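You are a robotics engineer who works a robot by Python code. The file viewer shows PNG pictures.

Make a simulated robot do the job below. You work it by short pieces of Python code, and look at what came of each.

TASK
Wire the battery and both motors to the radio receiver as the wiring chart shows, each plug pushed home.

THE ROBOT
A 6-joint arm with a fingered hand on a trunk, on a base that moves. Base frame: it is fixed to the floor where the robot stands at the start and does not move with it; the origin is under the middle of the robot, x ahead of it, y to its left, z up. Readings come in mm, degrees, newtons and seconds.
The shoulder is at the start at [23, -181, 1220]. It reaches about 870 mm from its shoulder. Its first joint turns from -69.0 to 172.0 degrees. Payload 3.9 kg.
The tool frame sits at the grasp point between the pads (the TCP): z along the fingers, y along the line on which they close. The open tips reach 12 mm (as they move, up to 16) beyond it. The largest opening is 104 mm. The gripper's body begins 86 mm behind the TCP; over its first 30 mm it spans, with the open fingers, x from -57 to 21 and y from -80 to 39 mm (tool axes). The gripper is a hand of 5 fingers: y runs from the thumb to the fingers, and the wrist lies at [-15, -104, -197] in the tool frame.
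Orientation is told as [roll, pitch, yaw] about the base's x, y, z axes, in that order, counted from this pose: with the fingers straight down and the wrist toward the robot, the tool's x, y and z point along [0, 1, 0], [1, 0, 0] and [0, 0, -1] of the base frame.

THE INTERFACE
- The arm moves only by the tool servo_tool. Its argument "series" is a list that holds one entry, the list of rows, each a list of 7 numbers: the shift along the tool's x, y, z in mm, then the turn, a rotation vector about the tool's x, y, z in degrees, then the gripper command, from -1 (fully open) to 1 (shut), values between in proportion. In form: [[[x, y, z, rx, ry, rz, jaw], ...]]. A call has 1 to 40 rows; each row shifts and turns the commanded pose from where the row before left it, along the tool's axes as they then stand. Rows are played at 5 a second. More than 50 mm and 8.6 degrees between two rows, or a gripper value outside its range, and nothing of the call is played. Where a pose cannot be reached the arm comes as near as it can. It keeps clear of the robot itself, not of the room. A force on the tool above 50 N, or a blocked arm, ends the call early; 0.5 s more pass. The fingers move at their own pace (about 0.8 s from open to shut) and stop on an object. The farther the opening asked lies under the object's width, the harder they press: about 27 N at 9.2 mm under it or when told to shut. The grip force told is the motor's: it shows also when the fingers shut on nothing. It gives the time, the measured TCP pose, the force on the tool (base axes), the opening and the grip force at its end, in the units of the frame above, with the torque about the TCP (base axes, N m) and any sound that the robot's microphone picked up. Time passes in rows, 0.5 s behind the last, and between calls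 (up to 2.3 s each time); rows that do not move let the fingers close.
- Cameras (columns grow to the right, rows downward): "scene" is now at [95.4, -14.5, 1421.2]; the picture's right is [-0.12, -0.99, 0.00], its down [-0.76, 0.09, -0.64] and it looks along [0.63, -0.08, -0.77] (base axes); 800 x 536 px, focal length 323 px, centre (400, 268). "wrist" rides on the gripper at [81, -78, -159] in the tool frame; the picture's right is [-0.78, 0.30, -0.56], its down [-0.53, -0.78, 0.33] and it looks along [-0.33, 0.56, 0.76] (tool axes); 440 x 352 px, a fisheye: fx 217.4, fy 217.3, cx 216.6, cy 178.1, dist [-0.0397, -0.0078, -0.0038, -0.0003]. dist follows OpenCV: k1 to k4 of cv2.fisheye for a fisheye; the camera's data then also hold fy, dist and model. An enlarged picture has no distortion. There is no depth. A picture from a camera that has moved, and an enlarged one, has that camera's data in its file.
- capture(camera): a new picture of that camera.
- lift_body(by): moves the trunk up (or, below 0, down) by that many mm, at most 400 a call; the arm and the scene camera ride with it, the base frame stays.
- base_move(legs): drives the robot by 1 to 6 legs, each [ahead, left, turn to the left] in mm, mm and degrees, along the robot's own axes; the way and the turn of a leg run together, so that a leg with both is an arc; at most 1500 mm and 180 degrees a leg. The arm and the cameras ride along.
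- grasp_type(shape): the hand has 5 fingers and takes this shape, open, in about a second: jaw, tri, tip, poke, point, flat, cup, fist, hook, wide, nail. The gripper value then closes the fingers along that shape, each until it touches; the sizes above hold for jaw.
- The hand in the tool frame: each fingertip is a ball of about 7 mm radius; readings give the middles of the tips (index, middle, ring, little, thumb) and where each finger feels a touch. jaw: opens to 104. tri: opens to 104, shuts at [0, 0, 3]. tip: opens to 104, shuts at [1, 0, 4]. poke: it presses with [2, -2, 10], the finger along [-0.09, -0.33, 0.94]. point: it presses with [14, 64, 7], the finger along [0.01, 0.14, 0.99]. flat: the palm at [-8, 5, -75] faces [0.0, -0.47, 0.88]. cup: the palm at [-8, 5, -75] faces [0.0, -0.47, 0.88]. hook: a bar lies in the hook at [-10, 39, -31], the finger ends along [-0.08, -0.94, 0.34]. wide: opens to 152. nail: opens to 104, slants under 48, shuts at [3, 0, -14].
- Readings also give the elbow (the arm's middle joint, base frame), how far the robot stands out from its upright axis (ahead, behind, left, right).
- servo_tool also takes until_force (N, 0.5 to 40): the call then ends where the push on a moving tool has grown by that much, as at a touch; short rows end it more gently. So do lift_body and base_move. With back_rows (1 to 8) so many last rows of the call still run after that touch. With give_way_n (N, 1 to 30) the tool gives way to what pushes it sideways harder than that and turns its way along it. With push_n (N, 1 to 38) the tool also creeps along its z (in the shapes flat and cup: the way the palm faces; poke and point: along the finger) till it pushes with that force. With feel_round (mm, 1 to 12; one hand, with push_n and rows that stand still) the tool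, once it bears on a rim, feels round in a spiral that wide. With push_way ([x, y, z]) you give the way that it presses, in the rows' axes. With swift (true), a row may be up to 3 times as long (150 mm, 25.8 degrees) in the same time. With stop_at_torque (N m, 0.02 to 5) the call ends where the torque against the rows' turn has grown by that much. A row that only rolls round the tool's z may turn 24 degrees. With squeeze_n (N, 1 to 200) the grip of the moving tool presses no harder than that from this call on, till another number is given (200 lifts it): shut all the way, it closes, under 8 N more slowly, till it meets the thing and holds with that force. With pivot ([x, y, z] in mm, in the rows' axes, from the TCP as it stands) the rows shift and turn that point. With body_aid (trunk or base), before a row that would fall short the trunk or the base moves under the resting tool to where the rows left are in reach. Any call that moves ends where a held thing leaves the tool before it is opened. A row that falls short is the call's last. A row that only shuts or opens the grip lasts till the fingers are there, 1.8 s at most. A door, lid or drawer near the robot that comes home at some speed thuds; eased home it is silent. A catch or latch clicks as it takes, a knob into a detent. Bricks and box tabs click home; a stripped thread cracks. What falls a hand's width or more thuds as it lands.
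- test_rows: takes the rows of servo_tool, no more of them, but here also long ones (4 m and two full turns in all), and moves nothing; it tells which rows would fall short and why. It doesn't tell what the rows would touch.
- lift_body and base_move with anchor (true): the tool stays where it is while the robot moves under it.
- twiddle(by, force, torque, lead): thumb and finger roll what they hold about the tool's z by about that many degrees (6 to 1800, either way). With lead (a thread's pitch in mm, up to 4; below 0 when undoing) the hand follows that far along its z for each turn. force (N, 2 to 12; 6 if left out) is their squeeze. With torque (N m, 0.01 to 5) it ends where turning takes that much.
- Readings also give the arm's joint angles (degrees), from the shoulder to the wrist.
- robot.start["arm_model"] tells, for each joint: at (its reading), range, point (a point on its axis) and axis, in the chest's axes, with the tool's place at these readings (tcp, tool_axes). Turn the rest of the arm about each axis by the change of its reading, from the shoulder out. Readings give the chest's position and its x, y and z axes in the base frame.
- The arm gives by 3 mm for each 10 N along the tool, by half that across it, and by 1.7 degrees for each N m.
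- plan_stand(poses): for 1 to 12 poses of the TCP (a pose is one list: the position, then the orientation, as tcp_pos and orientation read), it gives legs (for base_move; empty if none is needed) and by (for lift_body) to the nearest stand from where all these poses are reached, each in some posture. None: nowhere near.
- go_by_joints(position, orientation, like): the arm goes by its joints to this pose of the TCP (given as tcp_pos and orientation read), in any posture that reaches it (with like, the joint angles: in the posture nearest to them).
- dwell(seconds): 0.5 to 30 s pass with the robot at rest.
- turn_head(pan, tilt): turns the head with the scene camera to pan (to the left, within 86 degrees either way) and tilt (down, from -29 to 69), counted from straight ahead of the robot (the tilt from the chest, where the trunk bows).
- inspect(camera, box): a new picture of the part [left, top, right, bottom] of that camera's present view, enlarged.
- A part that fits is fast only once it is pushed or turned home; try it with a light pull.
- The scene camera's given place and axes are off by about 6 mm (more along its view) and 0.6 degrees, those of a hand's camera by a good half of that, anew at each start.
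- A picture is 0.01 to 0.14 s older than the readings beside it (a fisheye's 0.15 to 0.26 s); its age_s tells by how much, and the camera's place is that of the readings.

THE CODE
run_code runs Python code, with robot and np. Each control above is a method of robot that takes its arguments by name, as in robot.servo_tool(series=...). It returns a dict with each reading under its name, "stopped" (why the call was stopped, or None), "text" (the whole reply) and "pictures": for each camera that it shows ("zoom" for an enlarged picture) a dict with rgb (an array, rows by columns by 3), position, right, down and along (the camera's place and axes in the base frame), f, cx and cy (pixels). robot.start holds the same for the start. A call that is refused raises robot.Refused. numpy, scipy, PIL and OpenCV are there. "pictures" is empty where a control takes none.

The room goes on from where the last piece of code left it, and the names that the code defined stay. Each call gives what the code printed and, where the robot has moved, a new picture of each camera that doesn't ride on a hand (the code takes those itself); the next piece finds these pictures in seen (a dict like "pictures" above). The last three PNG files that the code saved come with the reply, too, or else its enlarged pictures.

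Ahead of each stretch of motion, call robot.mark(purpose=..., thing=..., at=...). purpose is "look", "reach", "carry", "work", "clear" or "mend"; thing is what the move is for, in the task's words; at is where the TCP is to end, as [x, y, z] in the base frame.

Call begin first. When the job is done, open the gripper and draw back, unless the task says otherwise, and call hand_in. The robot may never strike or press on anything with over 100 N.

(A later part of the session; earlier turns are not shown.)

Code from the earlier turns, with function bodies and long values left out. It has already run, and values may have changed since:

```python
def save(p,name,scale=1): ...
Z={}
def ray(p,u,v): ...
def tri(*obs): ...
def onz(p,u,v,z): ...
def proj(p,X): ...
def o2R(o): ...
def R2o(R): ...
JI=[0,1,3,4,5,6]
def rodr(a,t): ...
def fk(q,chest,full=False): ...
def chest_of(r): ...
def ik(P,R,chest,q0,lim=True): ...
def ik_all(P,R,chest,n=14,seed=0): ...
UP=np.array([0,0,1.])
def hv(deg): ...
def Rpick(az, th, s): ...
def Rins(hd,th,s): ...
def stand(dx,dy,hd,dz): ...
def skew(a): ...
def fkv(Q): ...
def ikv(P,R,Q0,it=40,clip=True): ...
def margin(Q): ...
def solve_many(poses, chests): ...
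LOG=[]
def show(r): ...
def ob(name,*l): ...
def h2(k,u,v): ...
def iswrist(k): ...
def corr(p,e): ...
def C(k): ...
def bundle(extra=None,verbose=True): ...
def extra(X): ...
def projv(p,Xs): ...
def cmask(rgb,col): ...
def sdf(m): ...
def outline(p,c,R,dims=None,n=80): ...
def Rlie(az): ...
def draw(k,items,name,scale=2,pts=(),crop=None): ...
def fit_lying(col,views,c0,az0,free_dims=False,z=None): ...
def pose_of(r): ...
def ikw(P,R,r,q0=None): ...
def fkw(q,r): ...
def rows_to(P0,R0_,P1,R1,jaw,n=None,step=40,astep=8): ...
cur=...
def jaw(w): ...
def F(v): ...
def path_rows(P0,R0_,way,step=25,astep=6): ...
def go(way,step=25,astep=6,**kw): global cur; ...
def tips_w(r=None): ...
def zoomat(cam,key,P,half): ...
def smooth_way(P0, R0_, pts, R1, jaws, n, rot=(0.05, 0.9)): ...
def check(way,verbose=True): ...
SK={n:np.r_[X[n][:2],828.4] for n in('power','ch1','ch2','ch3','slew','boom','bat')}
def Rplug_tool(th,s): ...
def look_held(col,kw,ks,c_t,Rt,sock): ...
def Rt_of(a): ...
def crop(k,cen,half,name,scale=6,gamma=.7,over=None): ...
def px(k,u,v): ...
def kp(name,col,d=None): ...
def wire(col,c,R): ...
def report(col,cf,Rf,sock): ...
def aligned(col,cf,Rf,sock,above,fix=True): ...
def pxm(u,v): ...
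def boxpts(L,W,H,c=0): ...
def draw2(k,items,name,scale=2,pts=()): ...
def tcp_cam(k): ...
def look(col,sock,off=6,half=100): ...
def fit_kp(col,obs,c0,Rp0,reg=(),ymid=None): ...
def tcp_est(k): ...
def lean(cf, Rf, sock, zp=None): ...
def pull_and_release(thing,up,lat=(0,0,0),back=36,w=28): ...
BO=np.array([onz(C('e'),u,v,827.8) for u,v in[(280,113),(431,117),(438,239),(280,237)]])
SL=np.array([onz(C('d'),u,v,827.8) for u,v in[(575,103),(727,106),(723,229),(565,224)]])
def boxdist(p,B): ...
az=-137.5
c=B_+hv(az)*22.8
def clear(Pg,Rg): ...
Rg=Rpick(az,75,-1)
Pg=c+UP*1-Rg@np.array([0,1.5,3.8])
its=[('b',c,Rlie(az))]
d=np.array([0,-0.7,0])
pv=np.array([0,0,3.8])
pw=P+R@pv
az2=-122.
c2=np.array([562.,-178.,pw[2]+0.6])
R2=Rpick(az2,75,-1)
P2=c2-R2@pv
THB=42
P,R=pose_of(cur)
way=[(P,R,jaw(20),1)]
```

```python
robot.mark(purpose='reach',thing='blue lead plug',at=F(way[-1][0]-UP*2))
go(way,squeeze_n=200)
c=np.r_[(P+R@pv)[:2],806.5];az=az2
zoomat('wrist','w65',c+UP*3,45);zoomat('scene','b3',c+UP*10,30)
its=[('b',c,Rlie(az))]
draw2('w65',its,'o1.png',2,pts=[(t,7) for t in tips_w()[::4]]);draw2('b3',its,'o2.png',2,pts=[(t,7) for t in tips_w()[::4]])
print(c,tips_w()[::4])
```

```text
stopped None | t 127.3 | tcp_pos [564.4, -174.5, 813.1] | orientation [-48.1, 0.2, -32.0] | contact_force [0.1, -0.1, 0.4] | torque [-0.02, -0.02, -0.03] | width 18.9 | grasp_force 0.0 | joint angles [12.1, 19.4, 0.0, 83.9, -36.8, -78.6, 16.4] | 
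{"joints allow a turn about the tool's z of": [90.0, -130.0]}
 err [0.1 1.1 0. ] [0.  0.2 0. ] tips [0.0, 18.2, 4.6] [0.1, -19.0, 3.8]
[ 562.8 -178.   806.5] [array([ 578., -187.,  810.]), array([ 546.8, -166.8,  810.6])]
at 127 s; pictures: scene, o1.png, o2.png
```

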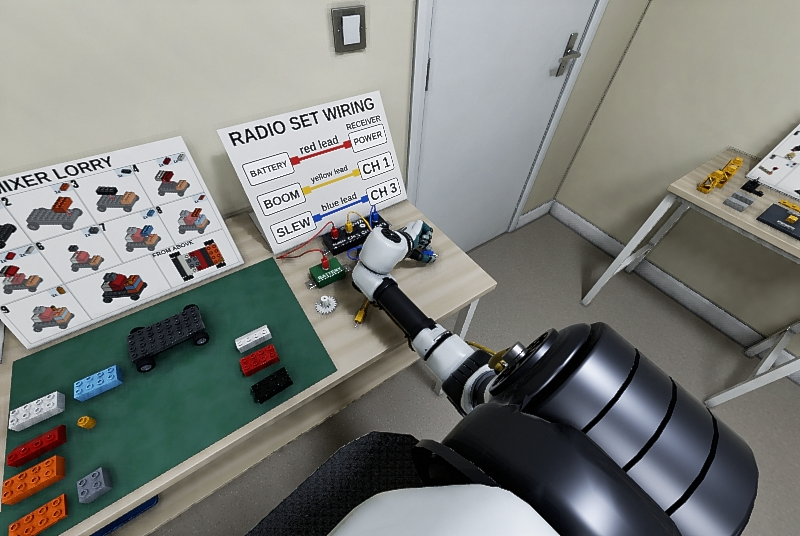

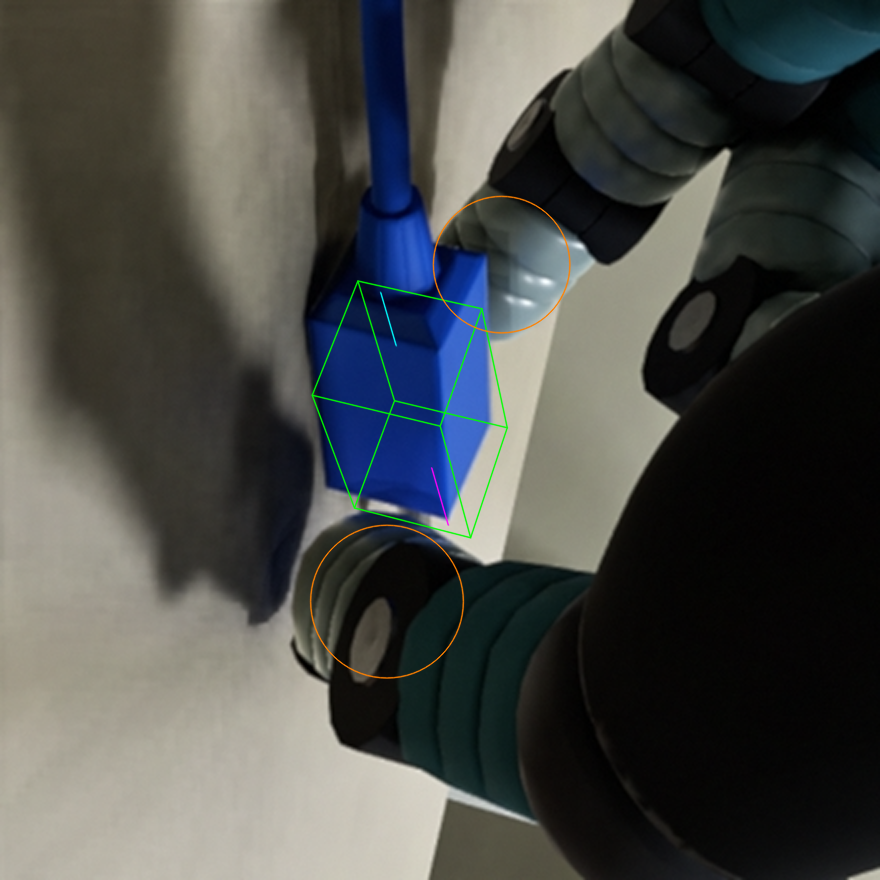

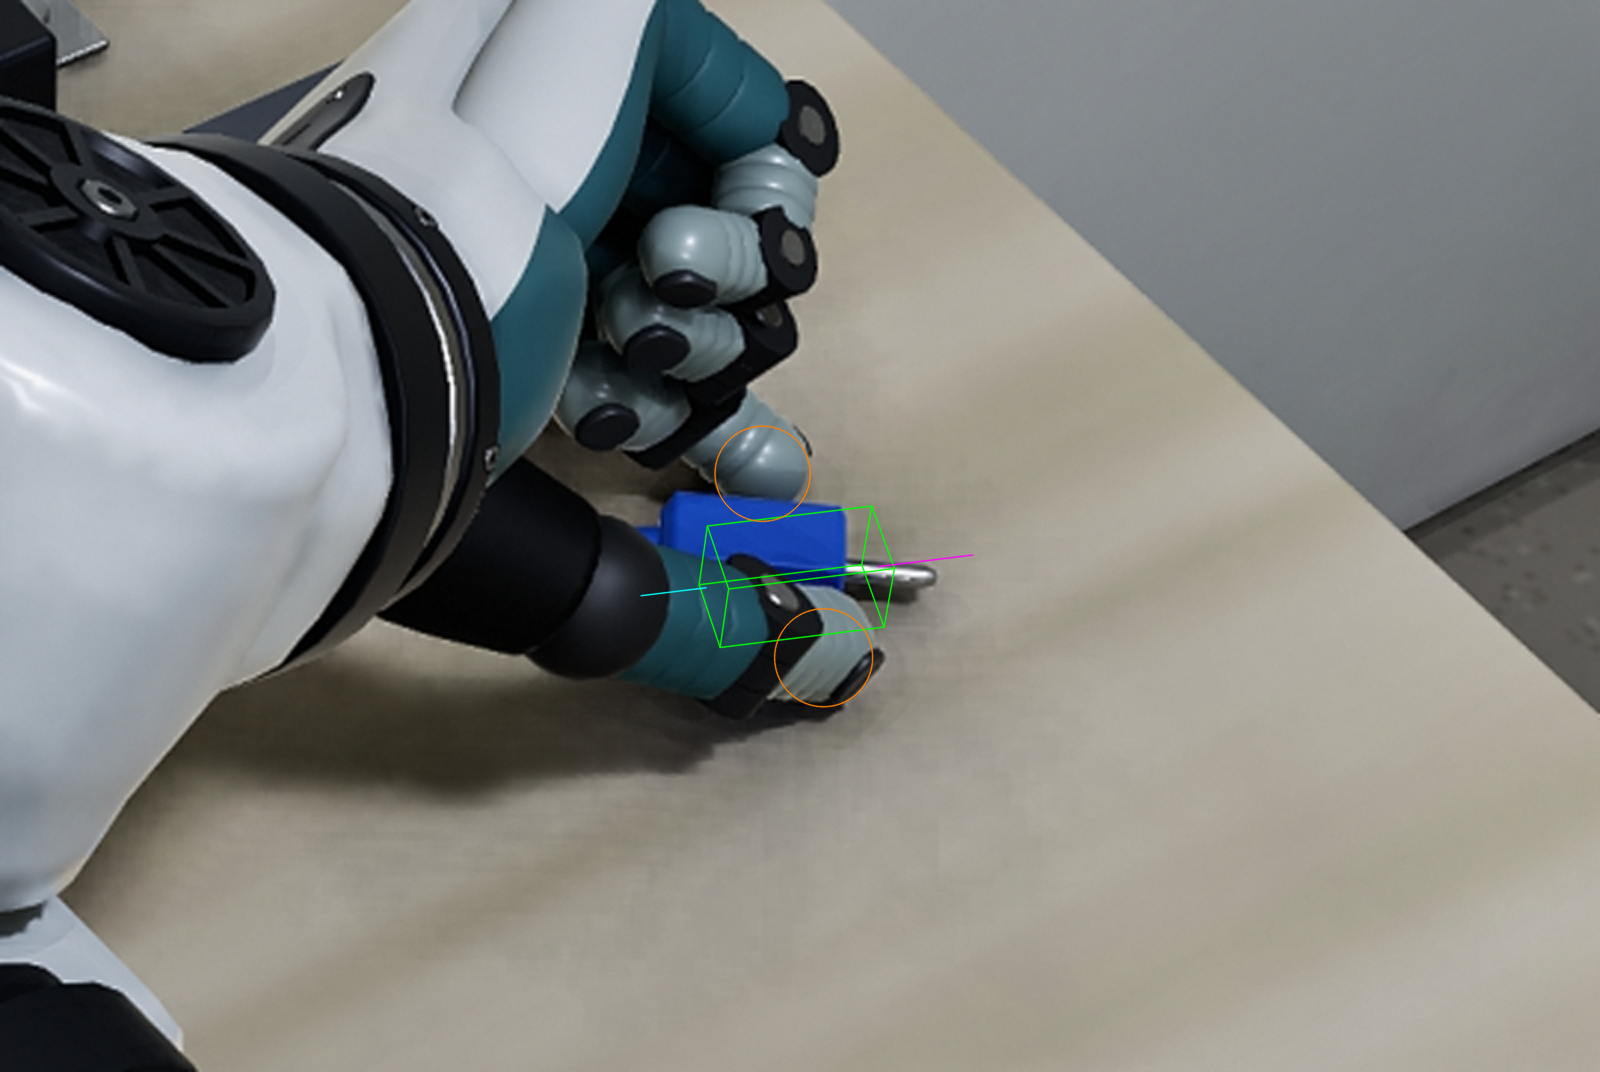

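```python
T_=onz(C('b3'),*h2('',937,576)[1:],806.6);A_=onz(C('b3'),*h2('',846,509)[1:],812.8);B_=onz(C('b3'),*h2('',676,492)[1:],812.8)
d=A_-B_;azn=np.degrees(np.arctan2(d[1],d[0]));cn=T_-hv(azn)*27.2;print(azn,cn,np.linalg.norm(d),(A_+B_)/2-np.cross(UP,hv(azn))*6.27-hv(azn)*.45)
x,e=fit_lying('b',['w65'],cn,azn);print(x,e)
for azh in(-122,-127,-132):
    for th in(42,46,50):
        Rg=Rpick(azh,th,-1);Pg=cn+UP*1.2-Rg@np.array([0,1.5,4.2]);print(azh,th,round(clear(Pg,Rg),1),Pg)
draw2('b3',[('b',cn,Rlie(azn))],'o2.png',1)
```

```text
-139.09728360520833 [ 569.5 -176.1  806.6] 24.741261083461414 [ 568.9 -175.7  812.8]
[ 566.3 -177.8  804.7 -136.6] 0.11455445313702228
-122 42 1.0 [ 569.8 -172.6  810.6]
-122 46 3.2 [ 569.7 -172.8  810.8]
-122 50 4.8 [ 569.6 -173.   811. ]
-127 42 -0.5 [ 570.1 -172.7  810.6]
-127 46 1.9 [ 570.  -172.9  810.8]
-127 50 3.7 [ 569.9 -173.   811. ]
-132 42 -1.6 [ 570.4 -172.8  810.6]
-132 46 1.0 [ 570.3 -172.9  810.8]
-132 50 2.9 [ 570.2 -173.1  811. ]
at 127 s; pictures: o2.png
```

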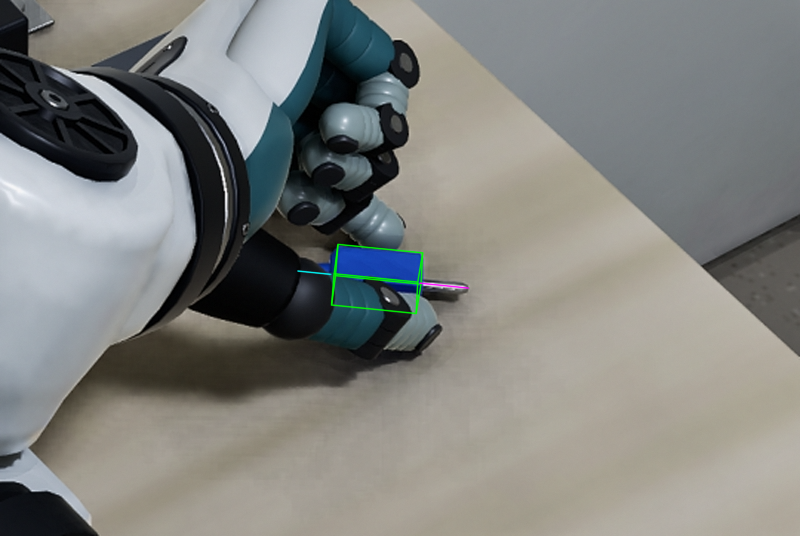

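```python
THB=44;azh=-134.
Rg=Rpick(azh,THB,-1)
iw=tips_w()[0]-hv(azn)*2.2
Pg=iw-Rg@np.array([0,18.2,4.6]);Pg[2]=cur['tcp_pos'][2]
print(round(clear(Pg,Rg),1),Pg)
go([(Pg-UP*.5,Rg,jaw(20),2),(Pg-UP*5,Rg,jaw(20),4)],until_force=2.5)
P,R=pose_of(cur);print('touch',[(P+R@np.array(t)).round(1) if t else None for t in cur.get('touch',[])])
zoomat('scene','b4',cn+UP*10,26);draw2('b4',[('b',cn,Rlie(azn))],'o2.png',1,pts=[(t,7) for t in tips_w()[::4]])
if P[2]<812:
    go([(P+UP*.2,R,1,1),(P+UP*.2,R,1,2)])
    P,R=pose_of(cur);cg=P+R@np.array([0,0,4.2]);cg[2]=806.5
    zoomat('wrist','w66',cg,45);zoomat('scene','b5',cn+UP*10,26)
    draw2('w66',[('b',cg,Rlie(azh))],'o1.png',2);draw2('b5',[('b',cg,Rlie(azh))],'o3.png',1)
```

```text
2.4 [ 568.9 -170.6  813.1]
stopped stopped in row 6: the force on the tool changed by as much as was asked; the commanded pose now lies on the row's line, as far along as the tool got | t 129.1 | tcp_pos [567.7, -170.4, 812.5] | orientation [-45.9, 0.0, -44.0] | contact_force [0.3, 0.2, 0.1] | torque [0.0, -0.04, 0.04] | width 18.9 | grasp_force 0.1 | joint angles [19.1, 17.3, 0.0, 75.7, -39.3, -85.4, 24.0] | 
{"joints allow a turn about the tool's z of": [70.0, -120.0], 'stopped in row 6': "the force on the tool changed by as much as was asked; the commanded pose now lies on the row's line, as far along as the tool got"}
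 err [-1.2  0.2  4.4] [ 0.1 -0.1  0. ] tips [-0.3, 17.4, 3.6] [0.1, -19.0, 3.8]
touch []
at 129 s; pictures: scene, o2.png
```

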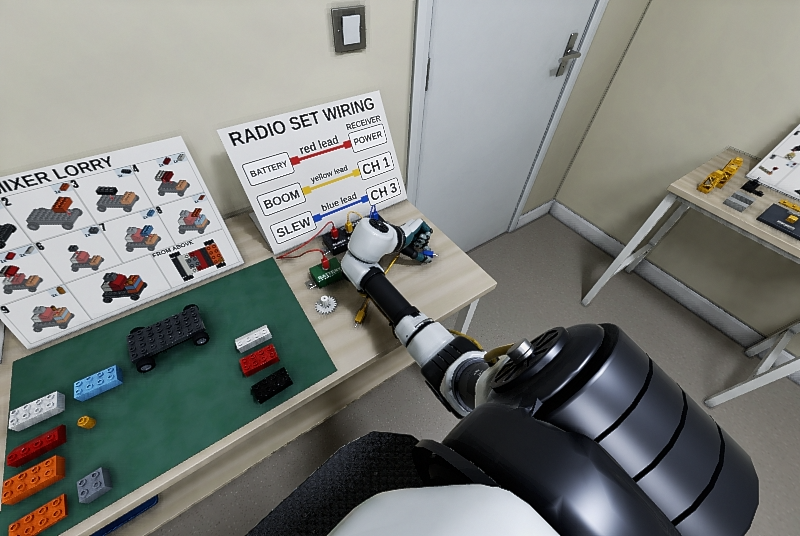

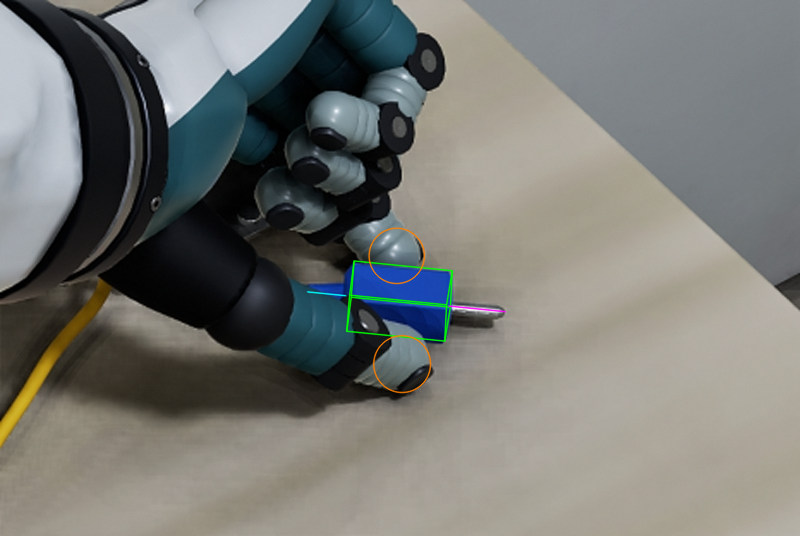

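```python
zoomat('wrist','w66',cn+UP*12+[15,0,0],62);crop('w66',(220,220),220,'o1.png',2,gamma=.6)
print(tcp_cam('w66'),fkw(np.array(cur['joint angles'])[JI],cur)[0]+[0,-2.5,-2.6])
for r_ in LOG:
    if r_['stopped'] and r_['tcp_pos'][2]<815: print(r_['t'],r_['tcp_pos'],fkw(np.array(r_['joint angles'])[JI],r_)[0]+[0,-2.5,-2.6],r_['orientation'])
```

```text
[ 568.8 -169.4  810.4] [ 568.3 -170.4  811.3]
15.8 [470.1, -147.0, 810.5] [ 470.2 -147.   810.6] [-50.0, 0.1, -18.5]
44.5 [550.3, -161.3, 809.9] [ 548.2 -160.5  811.6] [-49.9, 0.0, -2.9]
67.2 [560.0, 101.2, 811.8] [561.6 103.6 812.7] [43.0, 0.0, 17.5]
97.2 [514.2, -164.9, 810.2] [ 514.5 -165.6  810.4] [-50.1, 0.1, -49.5]
122.8 [582.3, -173.2, 812.3] [ 582.8 -172.8  812.9] [-14.7, 0.1, -47.5]
129.1 [567.7, -170.4, 812.5] [ 568.3 -170.4  811.3] [-45.9, 0.0, -44.0]
at 129 s; pictures: o1.png
```

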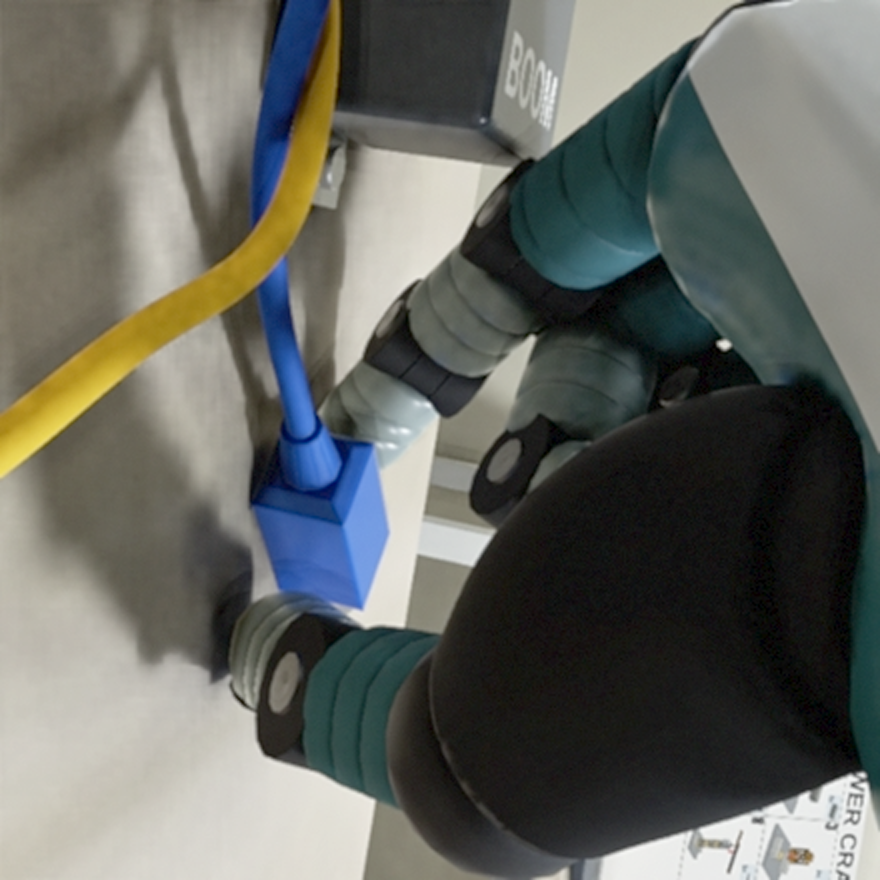

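```python
P,R=pose_of(cur)
go([(P-UP*.4,R,1,1),(P-UP*.4,R,1,2)])
P,R=pose_of(cur);cg=P+R@np.array([0,0,4.2]);cg[2]=806.5
zoomat('wrist','w67',cg,45);zoomat('scene','b5',cn+UP*10,26)
draw2('w67',[('b',cg,Rlie(azh))],'o1.png',2);draw2('b5',[('b',cg,Rlie(azh))],'o3.png',1)
a_t=Rplug_tool(THB,-1);Rt=Rt_of(a_t);c_t=np.array([2.2,-1.2,6.0])
Ri=Rins(62,THB,-1)
Phov=SK['slew']+UP*12-Ri@(c_t+a_t*27.2)
way=smooth_way(P,R,[P+[-2,0,45],[612,-128,912],Phov+[-10,-12,32],Phov],Ri,1,22,rot=(0.2,0.92))
check(way)
```

```text
stopped None | t 130.8 | tcp_pos [566.7, -169.7, 809.5] | orientation [-46.1, -0.1, -44.0] | contact_force [-0.1, -1.5, 2.9] | torque [-0.04, -0.02, -0.02] | width 5.8 | grasp_force 26.9 | joint angles [18.9, 17.4, 0.0, 75.8, -39.3, -85.3, 24.1] | 
{'mean force': [0.34, -0.41, 2.83], 'touch': [[0.8, 8.0, 5.1], None, None, None, [-0.4, -5.7, 2.5]], "joints allow a turn about the tool's z of": [70.0, -120.0]}
 err [-1.   0.7 -2.6] [-0.2  0.1 -0. ] tips [1.8, 11.0, 3.9] [0.1, -10.0, 2.8]
[[ 566. -170.  815.   19.   18.   76.  -39.  -86.   24.    0.  839.]
 [ 564. -171.  830.   19.   18.   79.  -38.  -88.   22.    0.  853.]
 [ 564. -171.  848.   18.   21.   84.  -33.  -90.   20.    0.  883.]
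 [ 570. -165.  870.   17.   26.   94.  -18.  -94.   23.    0.  941.]
 [ 585. -153.  892.   17.   32.  101.   -2.  -97.   28.    0.  995.]
 [ 605. -135.  908.   17.   38.  104.   12.  -95.   36.    0. 1038.]
 [ 627. -113.  916.   16.   42.  106.   24.  -89.   43.    0. 1065.]
 [ 646.  -91.  913.   13.   46.  107.   34.  -78.   49.    0. 1074.]
 [ 659.  -76.  903.    8.   50.  105.   43.  -64.   52.    0. 1067.]
 [ 665.  -68.  889.    3.   52.  102.   54.  -48.   50.    0. 1048.]
 [ 668.  -65.  876.    2.   52.   98.   64.  -40.   44.    0. 1028.]]
[ 669.  -64.  870.    2.   51.   97.   63.  -40.   43.    0. 1023.]
max row 16.3 5.8 margin 18.0 max dq 8.0
every row is in reach
at 131 s; pictures: scene, o1.png, o3.png
```

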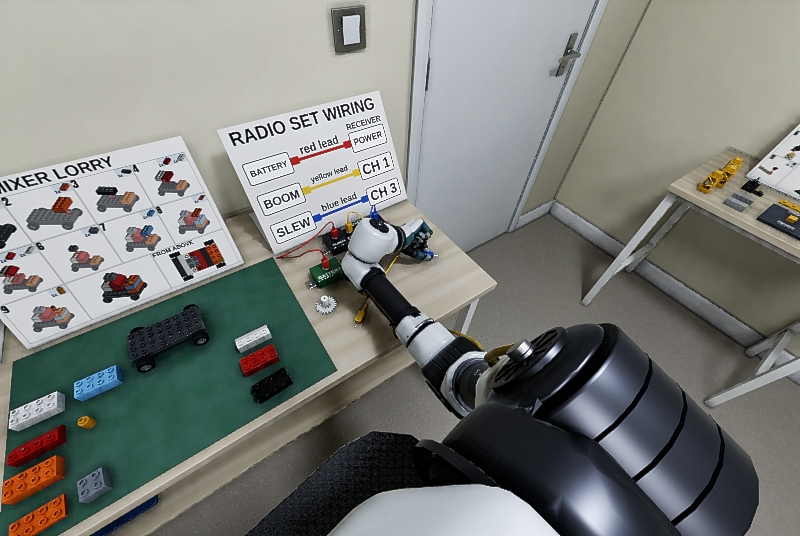

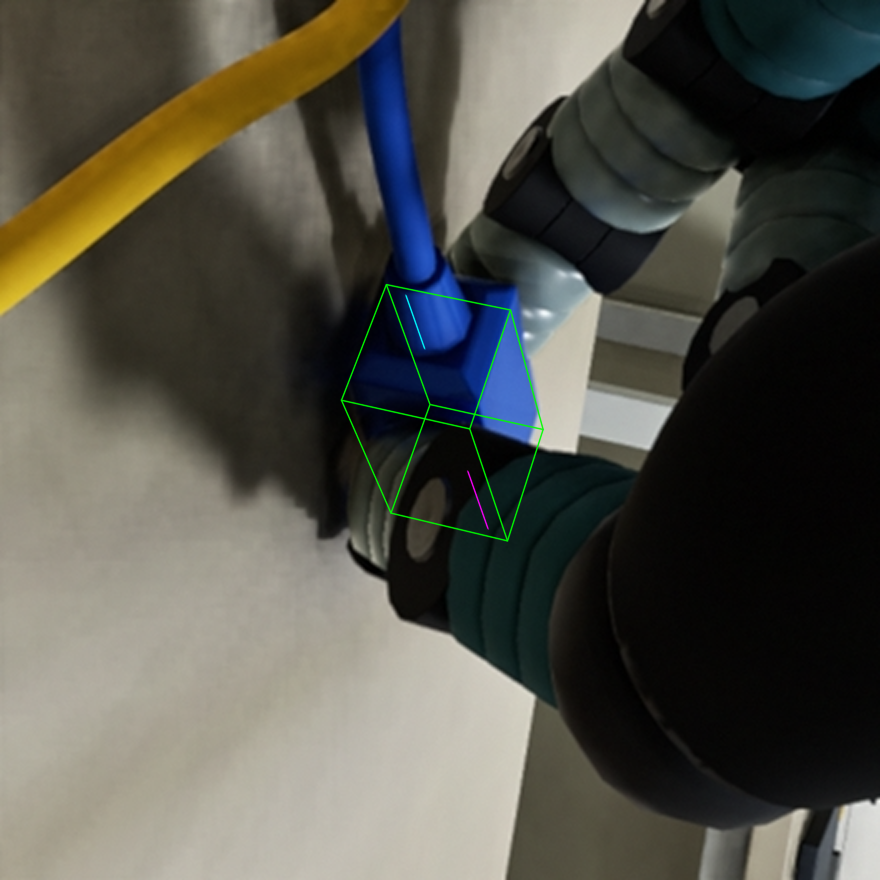

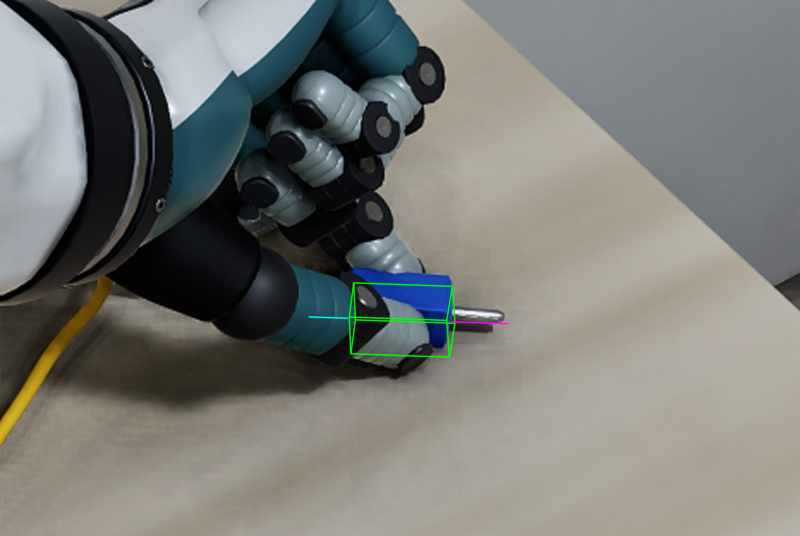

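```python
robot.mark(purpose='carry',thing='blue lead plug to SLEW',at=F(Phov-UP*26))
go(way[:17])
Z['s68']=robot.inspect(camera='scene',box=[290,195,470,335])['pictures']['zoom'];save(Z['s68'],'o2.png',1.5)
Z['w68']=robot.capture(camera='wrist')['pictures']['wrist'];save(Z['w68'],'o1.png',2)
```

```text
stopped None | t 134.8 | tcp_pos [660.2, -79.1, 905.9] | orientation [26.1, 2.1, -31.3] | contact_force [0.2, 0.5, -1.3] | torque [0.03, -0.04, 0.01] | width 6.5 | grasp_force 12.3 | joint angles [8.4, 50.0, 0.0, 105.5, 43.6, -63.9, 52.9] | 
{'touch': [[0.6, 7.3, 3.4], None, None, None, [1.2, -5.7, 2.3]], "joints allow a turn about the tool's z of": [70.0, -110.0]}
 err [ 1.7 -3.1  3.2] [ 0.4 -0.2 -0.4] tips [1.8, 11.0, 3.9] [1.7, -10.9, 2.9]
at 135 s; pictures: scene, o2.png, o1.png
```

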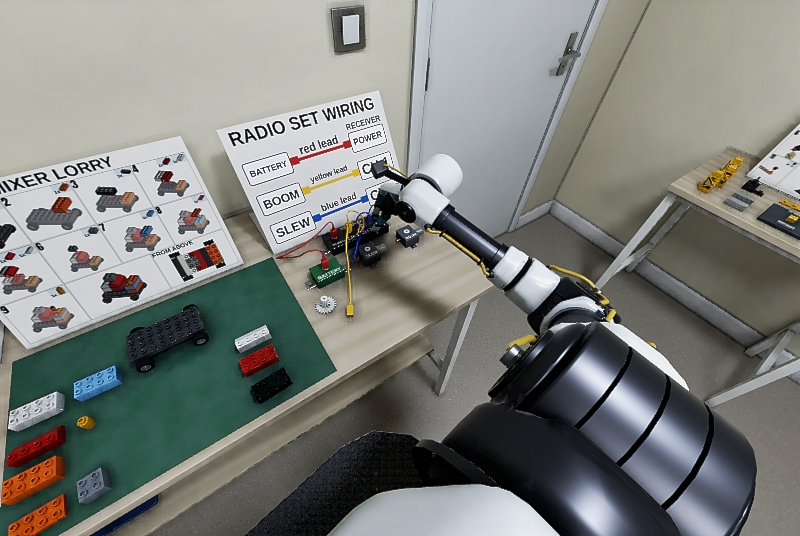

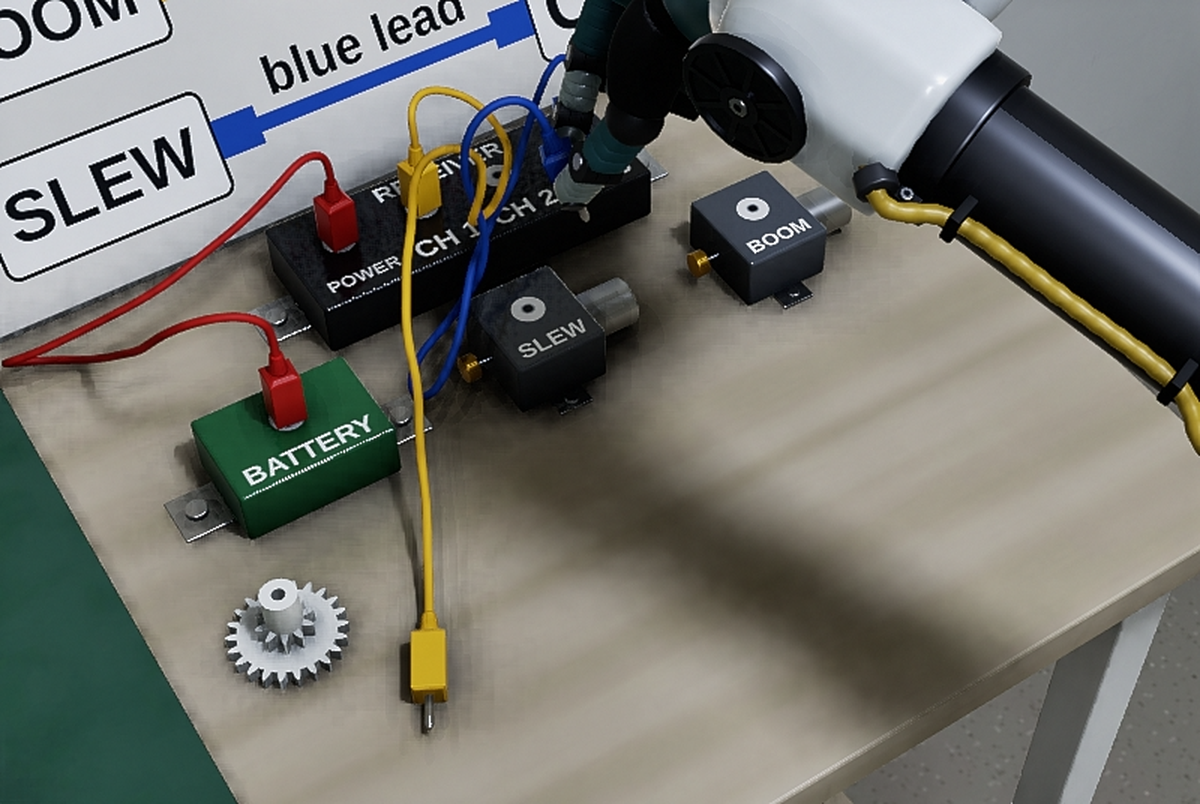

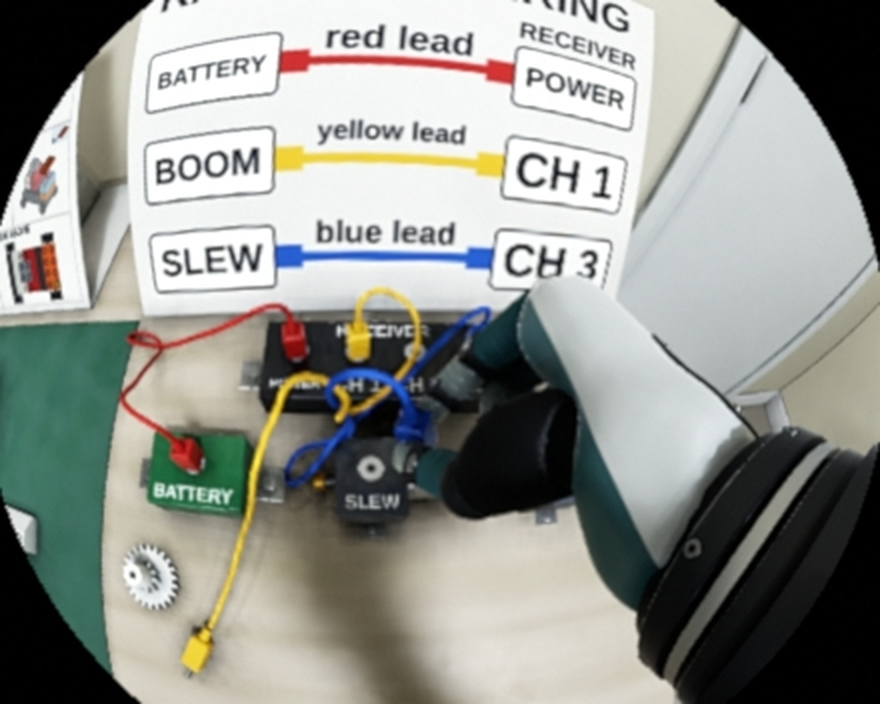

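```python
go(way[17:])
kw,ks,cw=look('b','slew',12,120)
zoomat('wrist','w69',SK['slew']+[-8,10,0],50)
for n,p_ in zip(('sl_fl','sl_fr','sl_nr','sl_nl'),SL): SK[n]=p_
Xw,e=tri((C('d'),643,299),(C('j'),*h2('',1008,701)[1:]));print(Xw,e);SK['slbolt']=Xw
Xw,e=tri((C('d'),415,213),(C('j'),*h2('',655,740)[1:]));print(Xw,e);SK['batbolt2']=Xw
draw2('w69',[],'o3.png',2,pts=[(SK[n],1) for n in('sl_fl','sl_fr','sl_nr','sl_nl','slew','slbolt','batbolt2')])
```

```text
stopped None | t 136.4 | tcp_pos [667.4, -64.1, 868.9] | orientation [43.9, 0.1, -27.9] | contact_force [-0.8, 0.7, 0.2] | torque [0.02, 0.02, -0.03] | width 6.5 | grasp_force 11.7 | joint angles [2.2, 50.7, 0.0, 98.2, 62.1, -40.7, 44.0] | 
{'touch': [[1.0, 6.1, 4.7], None, None, None, [1.0, -6.2, 2.5]], "joints allow a turn about the tool's z of": [100.0, -80.0]}
 err [-1.3 -0.3 -1.5] [-0.   0.1  0.1] tips [1.8, 11.0, 3.9] [1.7, -10.9, 2.9]
w39 s39 socket at [603.4 965.4]
[635.7 -52.9 804. ] [0.4, 0.4]
[674.7   9.9 806.2] [0.1, 0.1]
at 137 s; pictures: scene, o1.png, o2.png, o3.png
```

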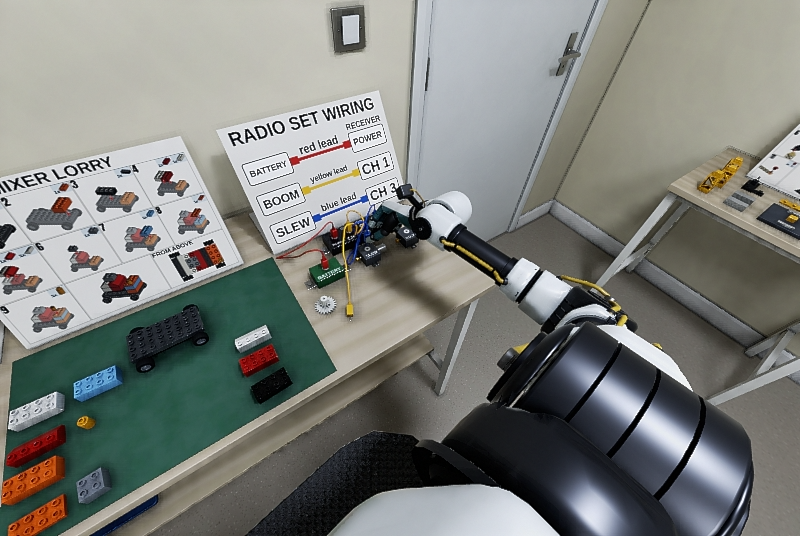

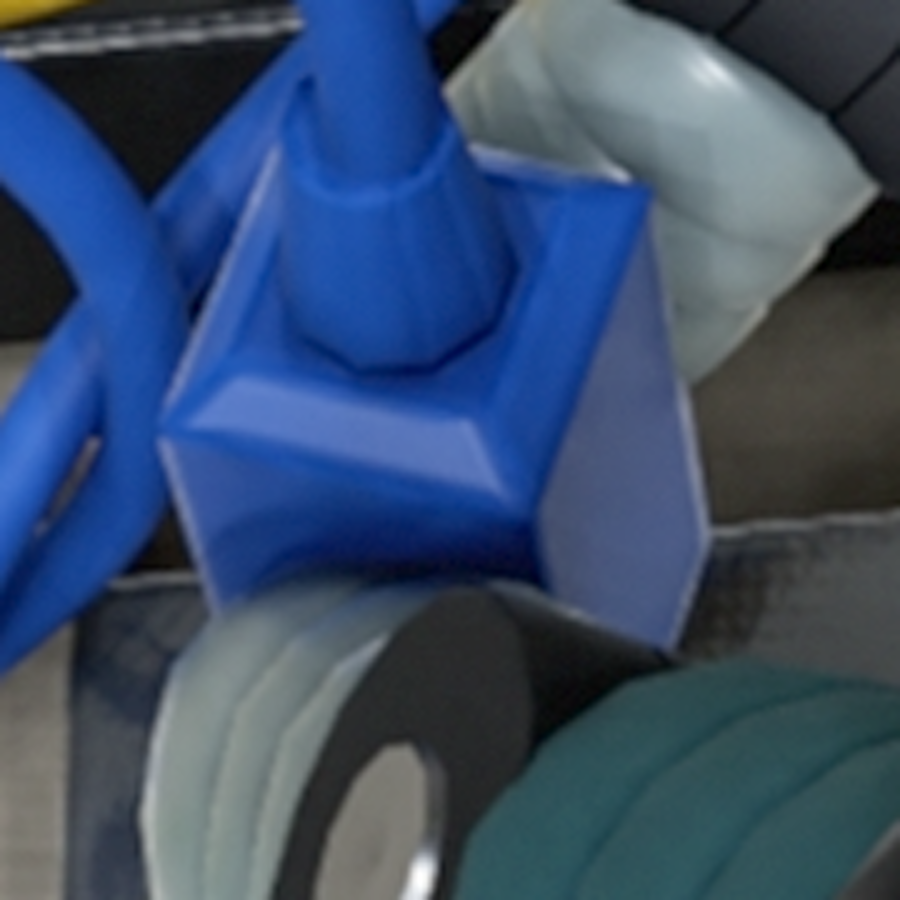

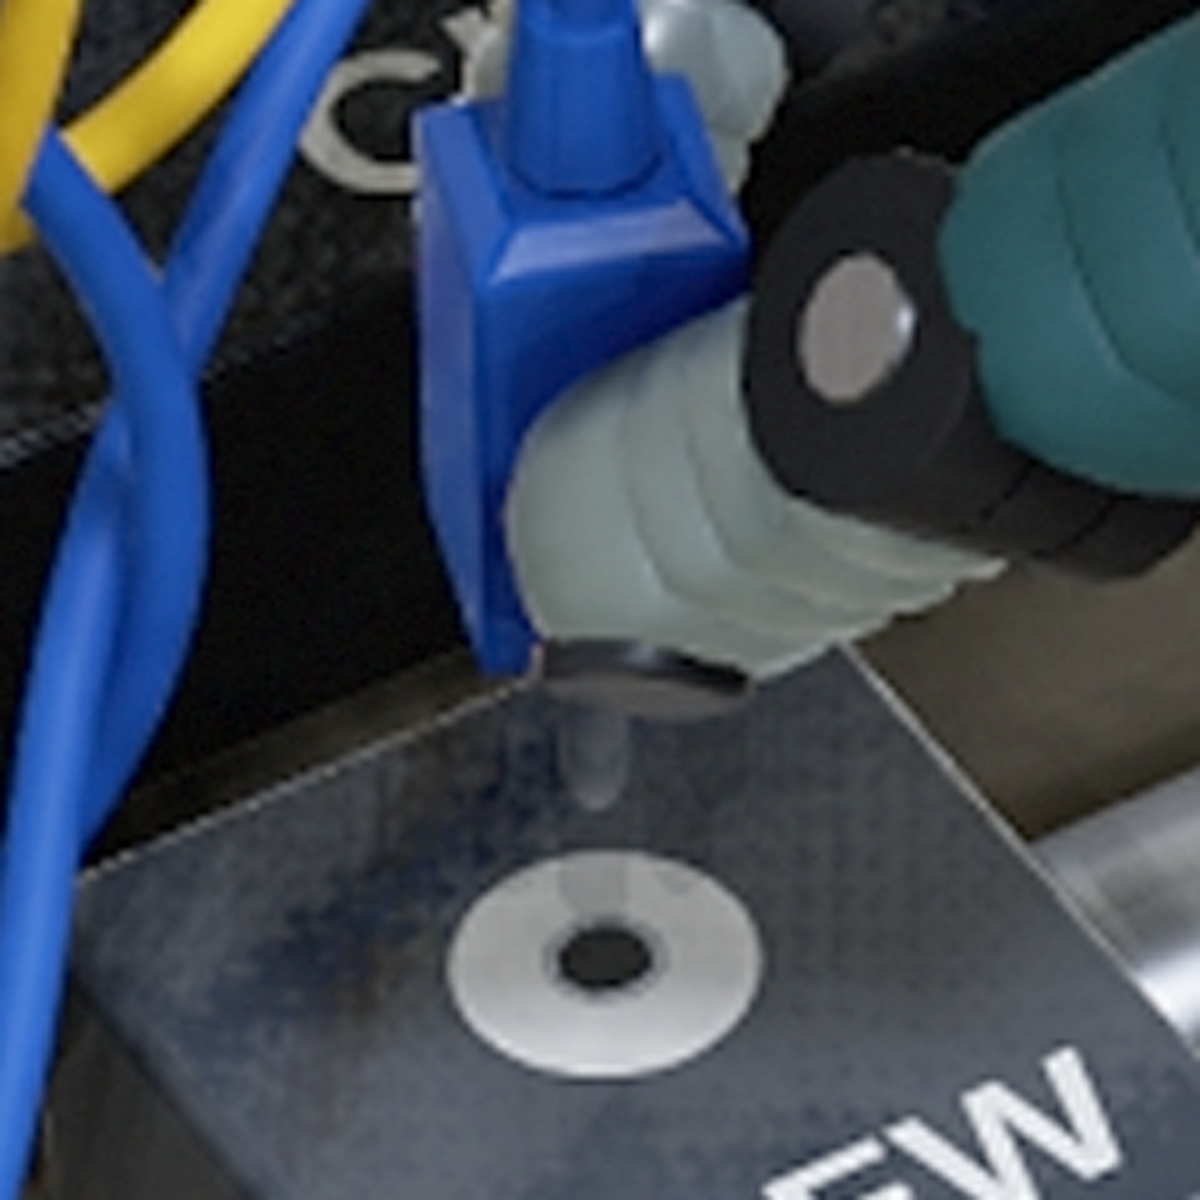

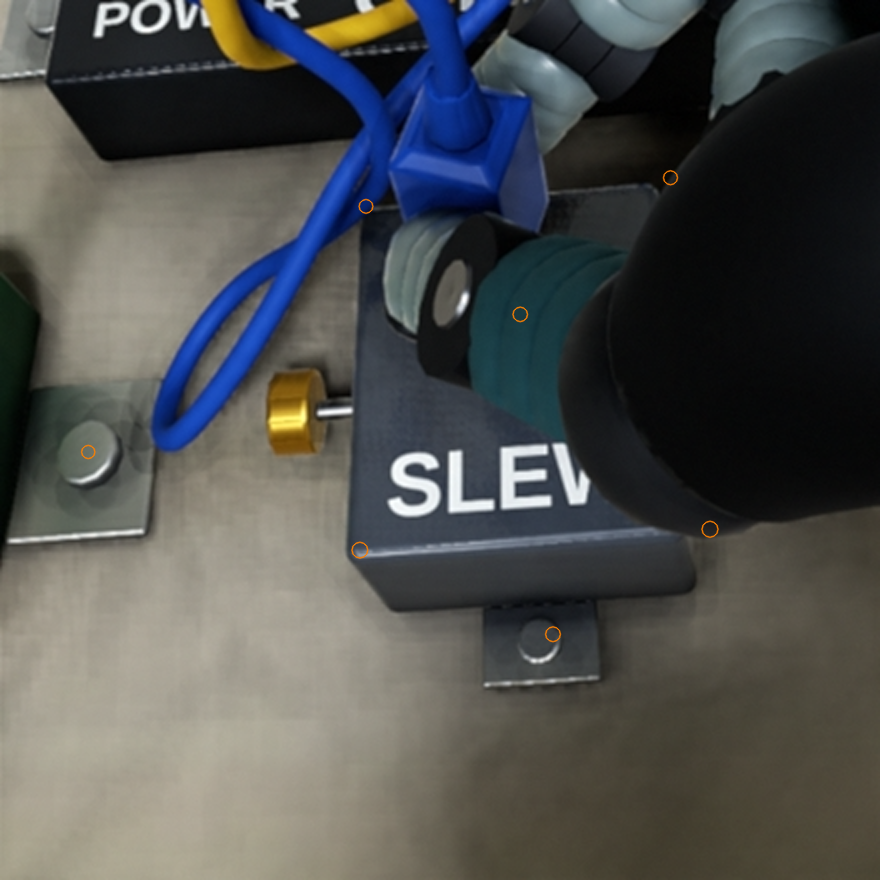

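```python
P,R=pose_of(cur)
obs=[(n,px(kw,u,v)) for n,u,v in[('r++',650,187),('r-+',537,510),('r--',161,435),('f++',710,535),('boot',368,130)]]
obs+=[(n,px(ks,u,v)) for n,u,v in[('r+-',416,113),('r--',485,287),('r-+',750,250),('r++',686,75),('f--',484,679),('f+-',424,505),('ball',595,775)]]
reg=[('slew',px(ks,605,964)),('batbolt2',h2('w69',88,452)),('slbolt',h2('w69',539,639)),('sl_nl',h2('w69',353,553)),('sl_fl',h2('w69',361,209))]
cf,Rf=fit_kp('b',obs,cw,R@Rt,reg);report('b',cf,Rf,'slew')
print(tcp_cam(kw),P,fkw(np.array(cur['joint angles'])[JI],cur)[0]+[0,-2.5,-2.6], 'plug middle below TCP',P[2]-cf[2])
```

```text
fit [669.95 -58.94 868.18   2.85   0.09   1.32   0.14   0.94  -0.99  -0.01  -0.04   0.04  -0.3 ] rms 1.16 worst 5.5 14 sd [0.4  0.2  0.55 0.38 0.39 0.66]
tip [669.83 -57.61 841.01] to socket [  0.52  -0.54 -12.61] axis [-0.    0.05 -1.  ] tilt 2.8 in tool [ 3.64 -0.16  4.51] [-0.66 -0.03  0.75]
[668.6 -61.8 867.4] [667.4 -64.1 868.9] [667.3 -62.5 868.8] plug middle below TCP 0.7246495455391369
at 137 s; pictures: none, as the robot has not moved
```

```python
c_t=R.T@(cf-P);Rt=R.T@Rf
P1,R1=aligned('b',cf,Rf,'slew',3)
robot.mark(purpose='work',thing='blue lead plug into SLEW',at=F(P1-UP*17))
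go([(P1,R1,1,2),(P1-UP*9,R1,1,6)],until_force=3)
kw,ks,cw=look('b','slew',8,110)
```

```text
stopped stopped in row 7: the force on the tool changed by as much as was asked; the commanded pose now lies on the row's line, as far along as the tool got | t 138.6 | tcp_pos [668.8, -62.0, 855.8] | orientation [41.7, -1.5, -27.8] | contact_force [-1.8, 1.1, 0.6] | torque [0.01, 0.07, -0.01] | width 7.6 | grasp_force 12.6 | joint angles [2.5, 47.8, 0.0, 97.7, 57.6, -41.1, 42.7] | 
{'touch': [[1.7, 6.0, 4.5], None, None, None, [-0.6, -7.2, 2.8]], "joints allow a turn about the tool's z of": [100.0, -80.0], 'stopped in row 7': "the force on the tool changed by as much as was asked; the commanded pose now lies on the row's line, as far along as the tool got"}
 err [1.  1.3 5.2] [ 0.1 -0.1  0.1] tips [1.9, 9.7, 4.3] [0.3, -11.3, 3.0]
w40 s40 socket at [603.7 820.2]
at 139 s; pictures: scene, o1.png, o2.png
```

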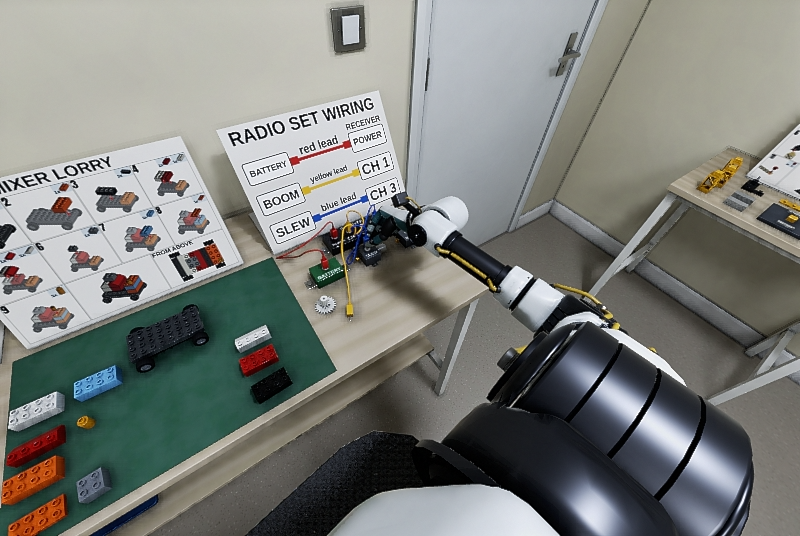

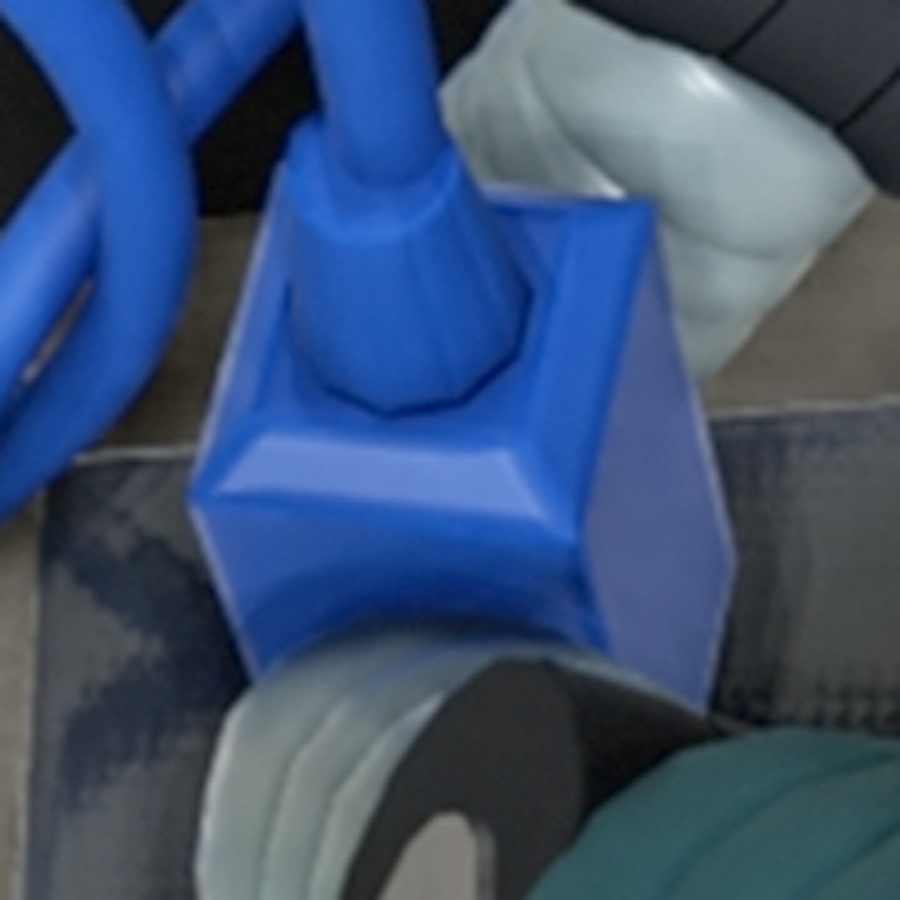

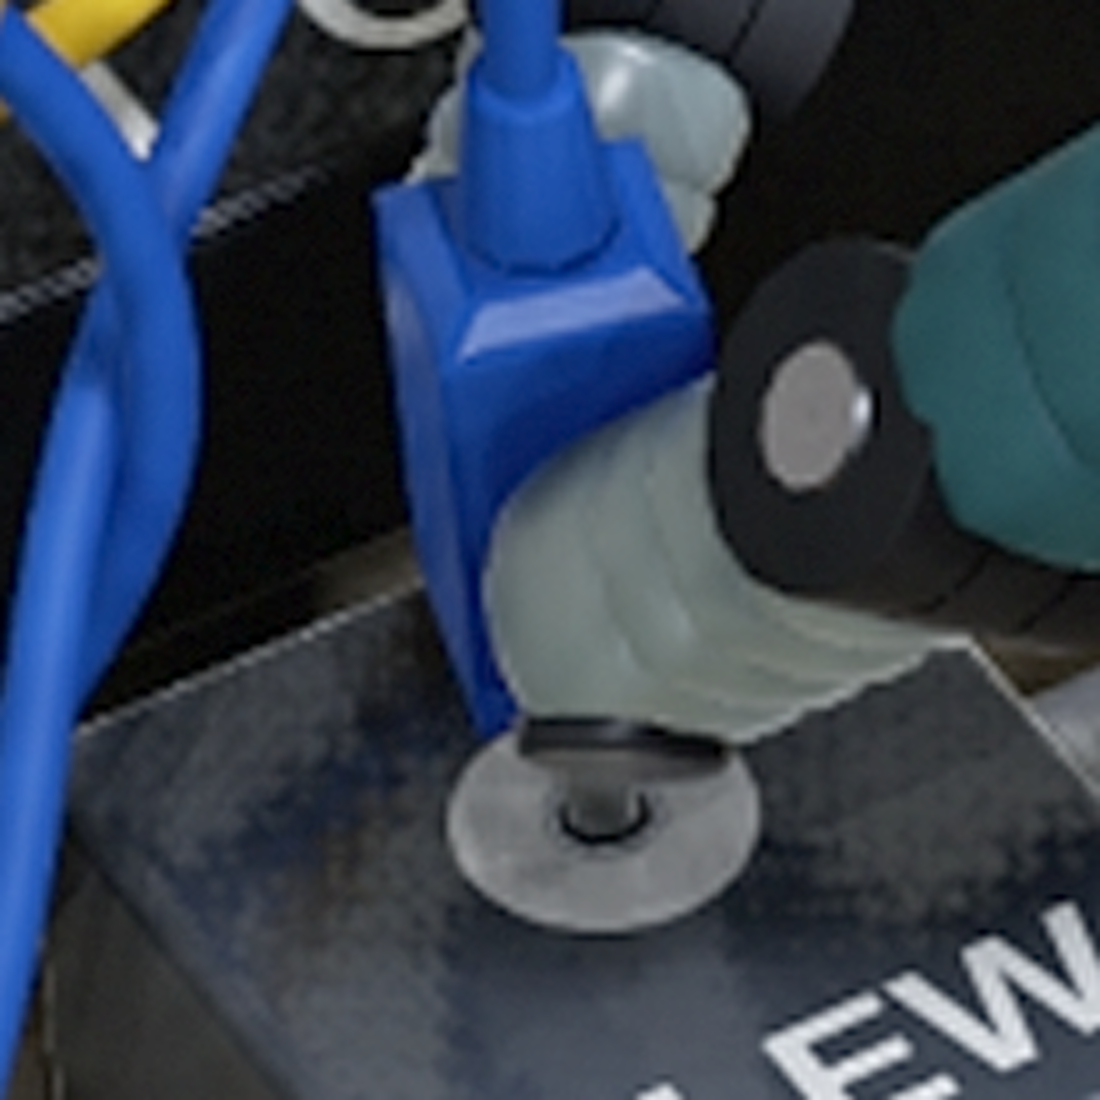

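```python
P,R=pose_of(cur)
obs=[(n,px(kw,u,v)) for n,u,v in[('r++',655,201),('r-+',578,548),('r--',190,497),('f++',738,565),('boot',372,170)]]
obs+=[(n,px(ks,u,v)) for n,u,v in[('r+-',372,196),('r--',455,368),('r-+',714,322),('r++',644,141),('f--',483,745),('boot',522,85)]]
cf,Rf=fit_kp('b',obs,cw,R@Rt,[('slew',px(ks,604,821))]);report('b',cf,Rf,'slew');off=lean(cf,Rf,'slew')
```

```text
fit [670.   -56.64 856.13  -1.22   0.26   4.16   0.32  -0.6    0.37  -0.03   0.02  -0.02  -0.3 ] rms 0.63 worst 2.0 8 sd [1.34 1.03 1.65 0.42 0.46 0.76]
tip [669.95 -57.16 828.93] to socket [ 0.4  -0.99 -0.53] axis [-0.   -0.02 -1.  ] tilt 1.1 in tool [ 4.2  -1.43  3.25] [-0.68 -0.02  0.73]
through hole: miss 0.56 slide 1.3 middle - socket [ 0.4  1.  26.8]
at 139 s; pictures: none, as the robot has not moved
```

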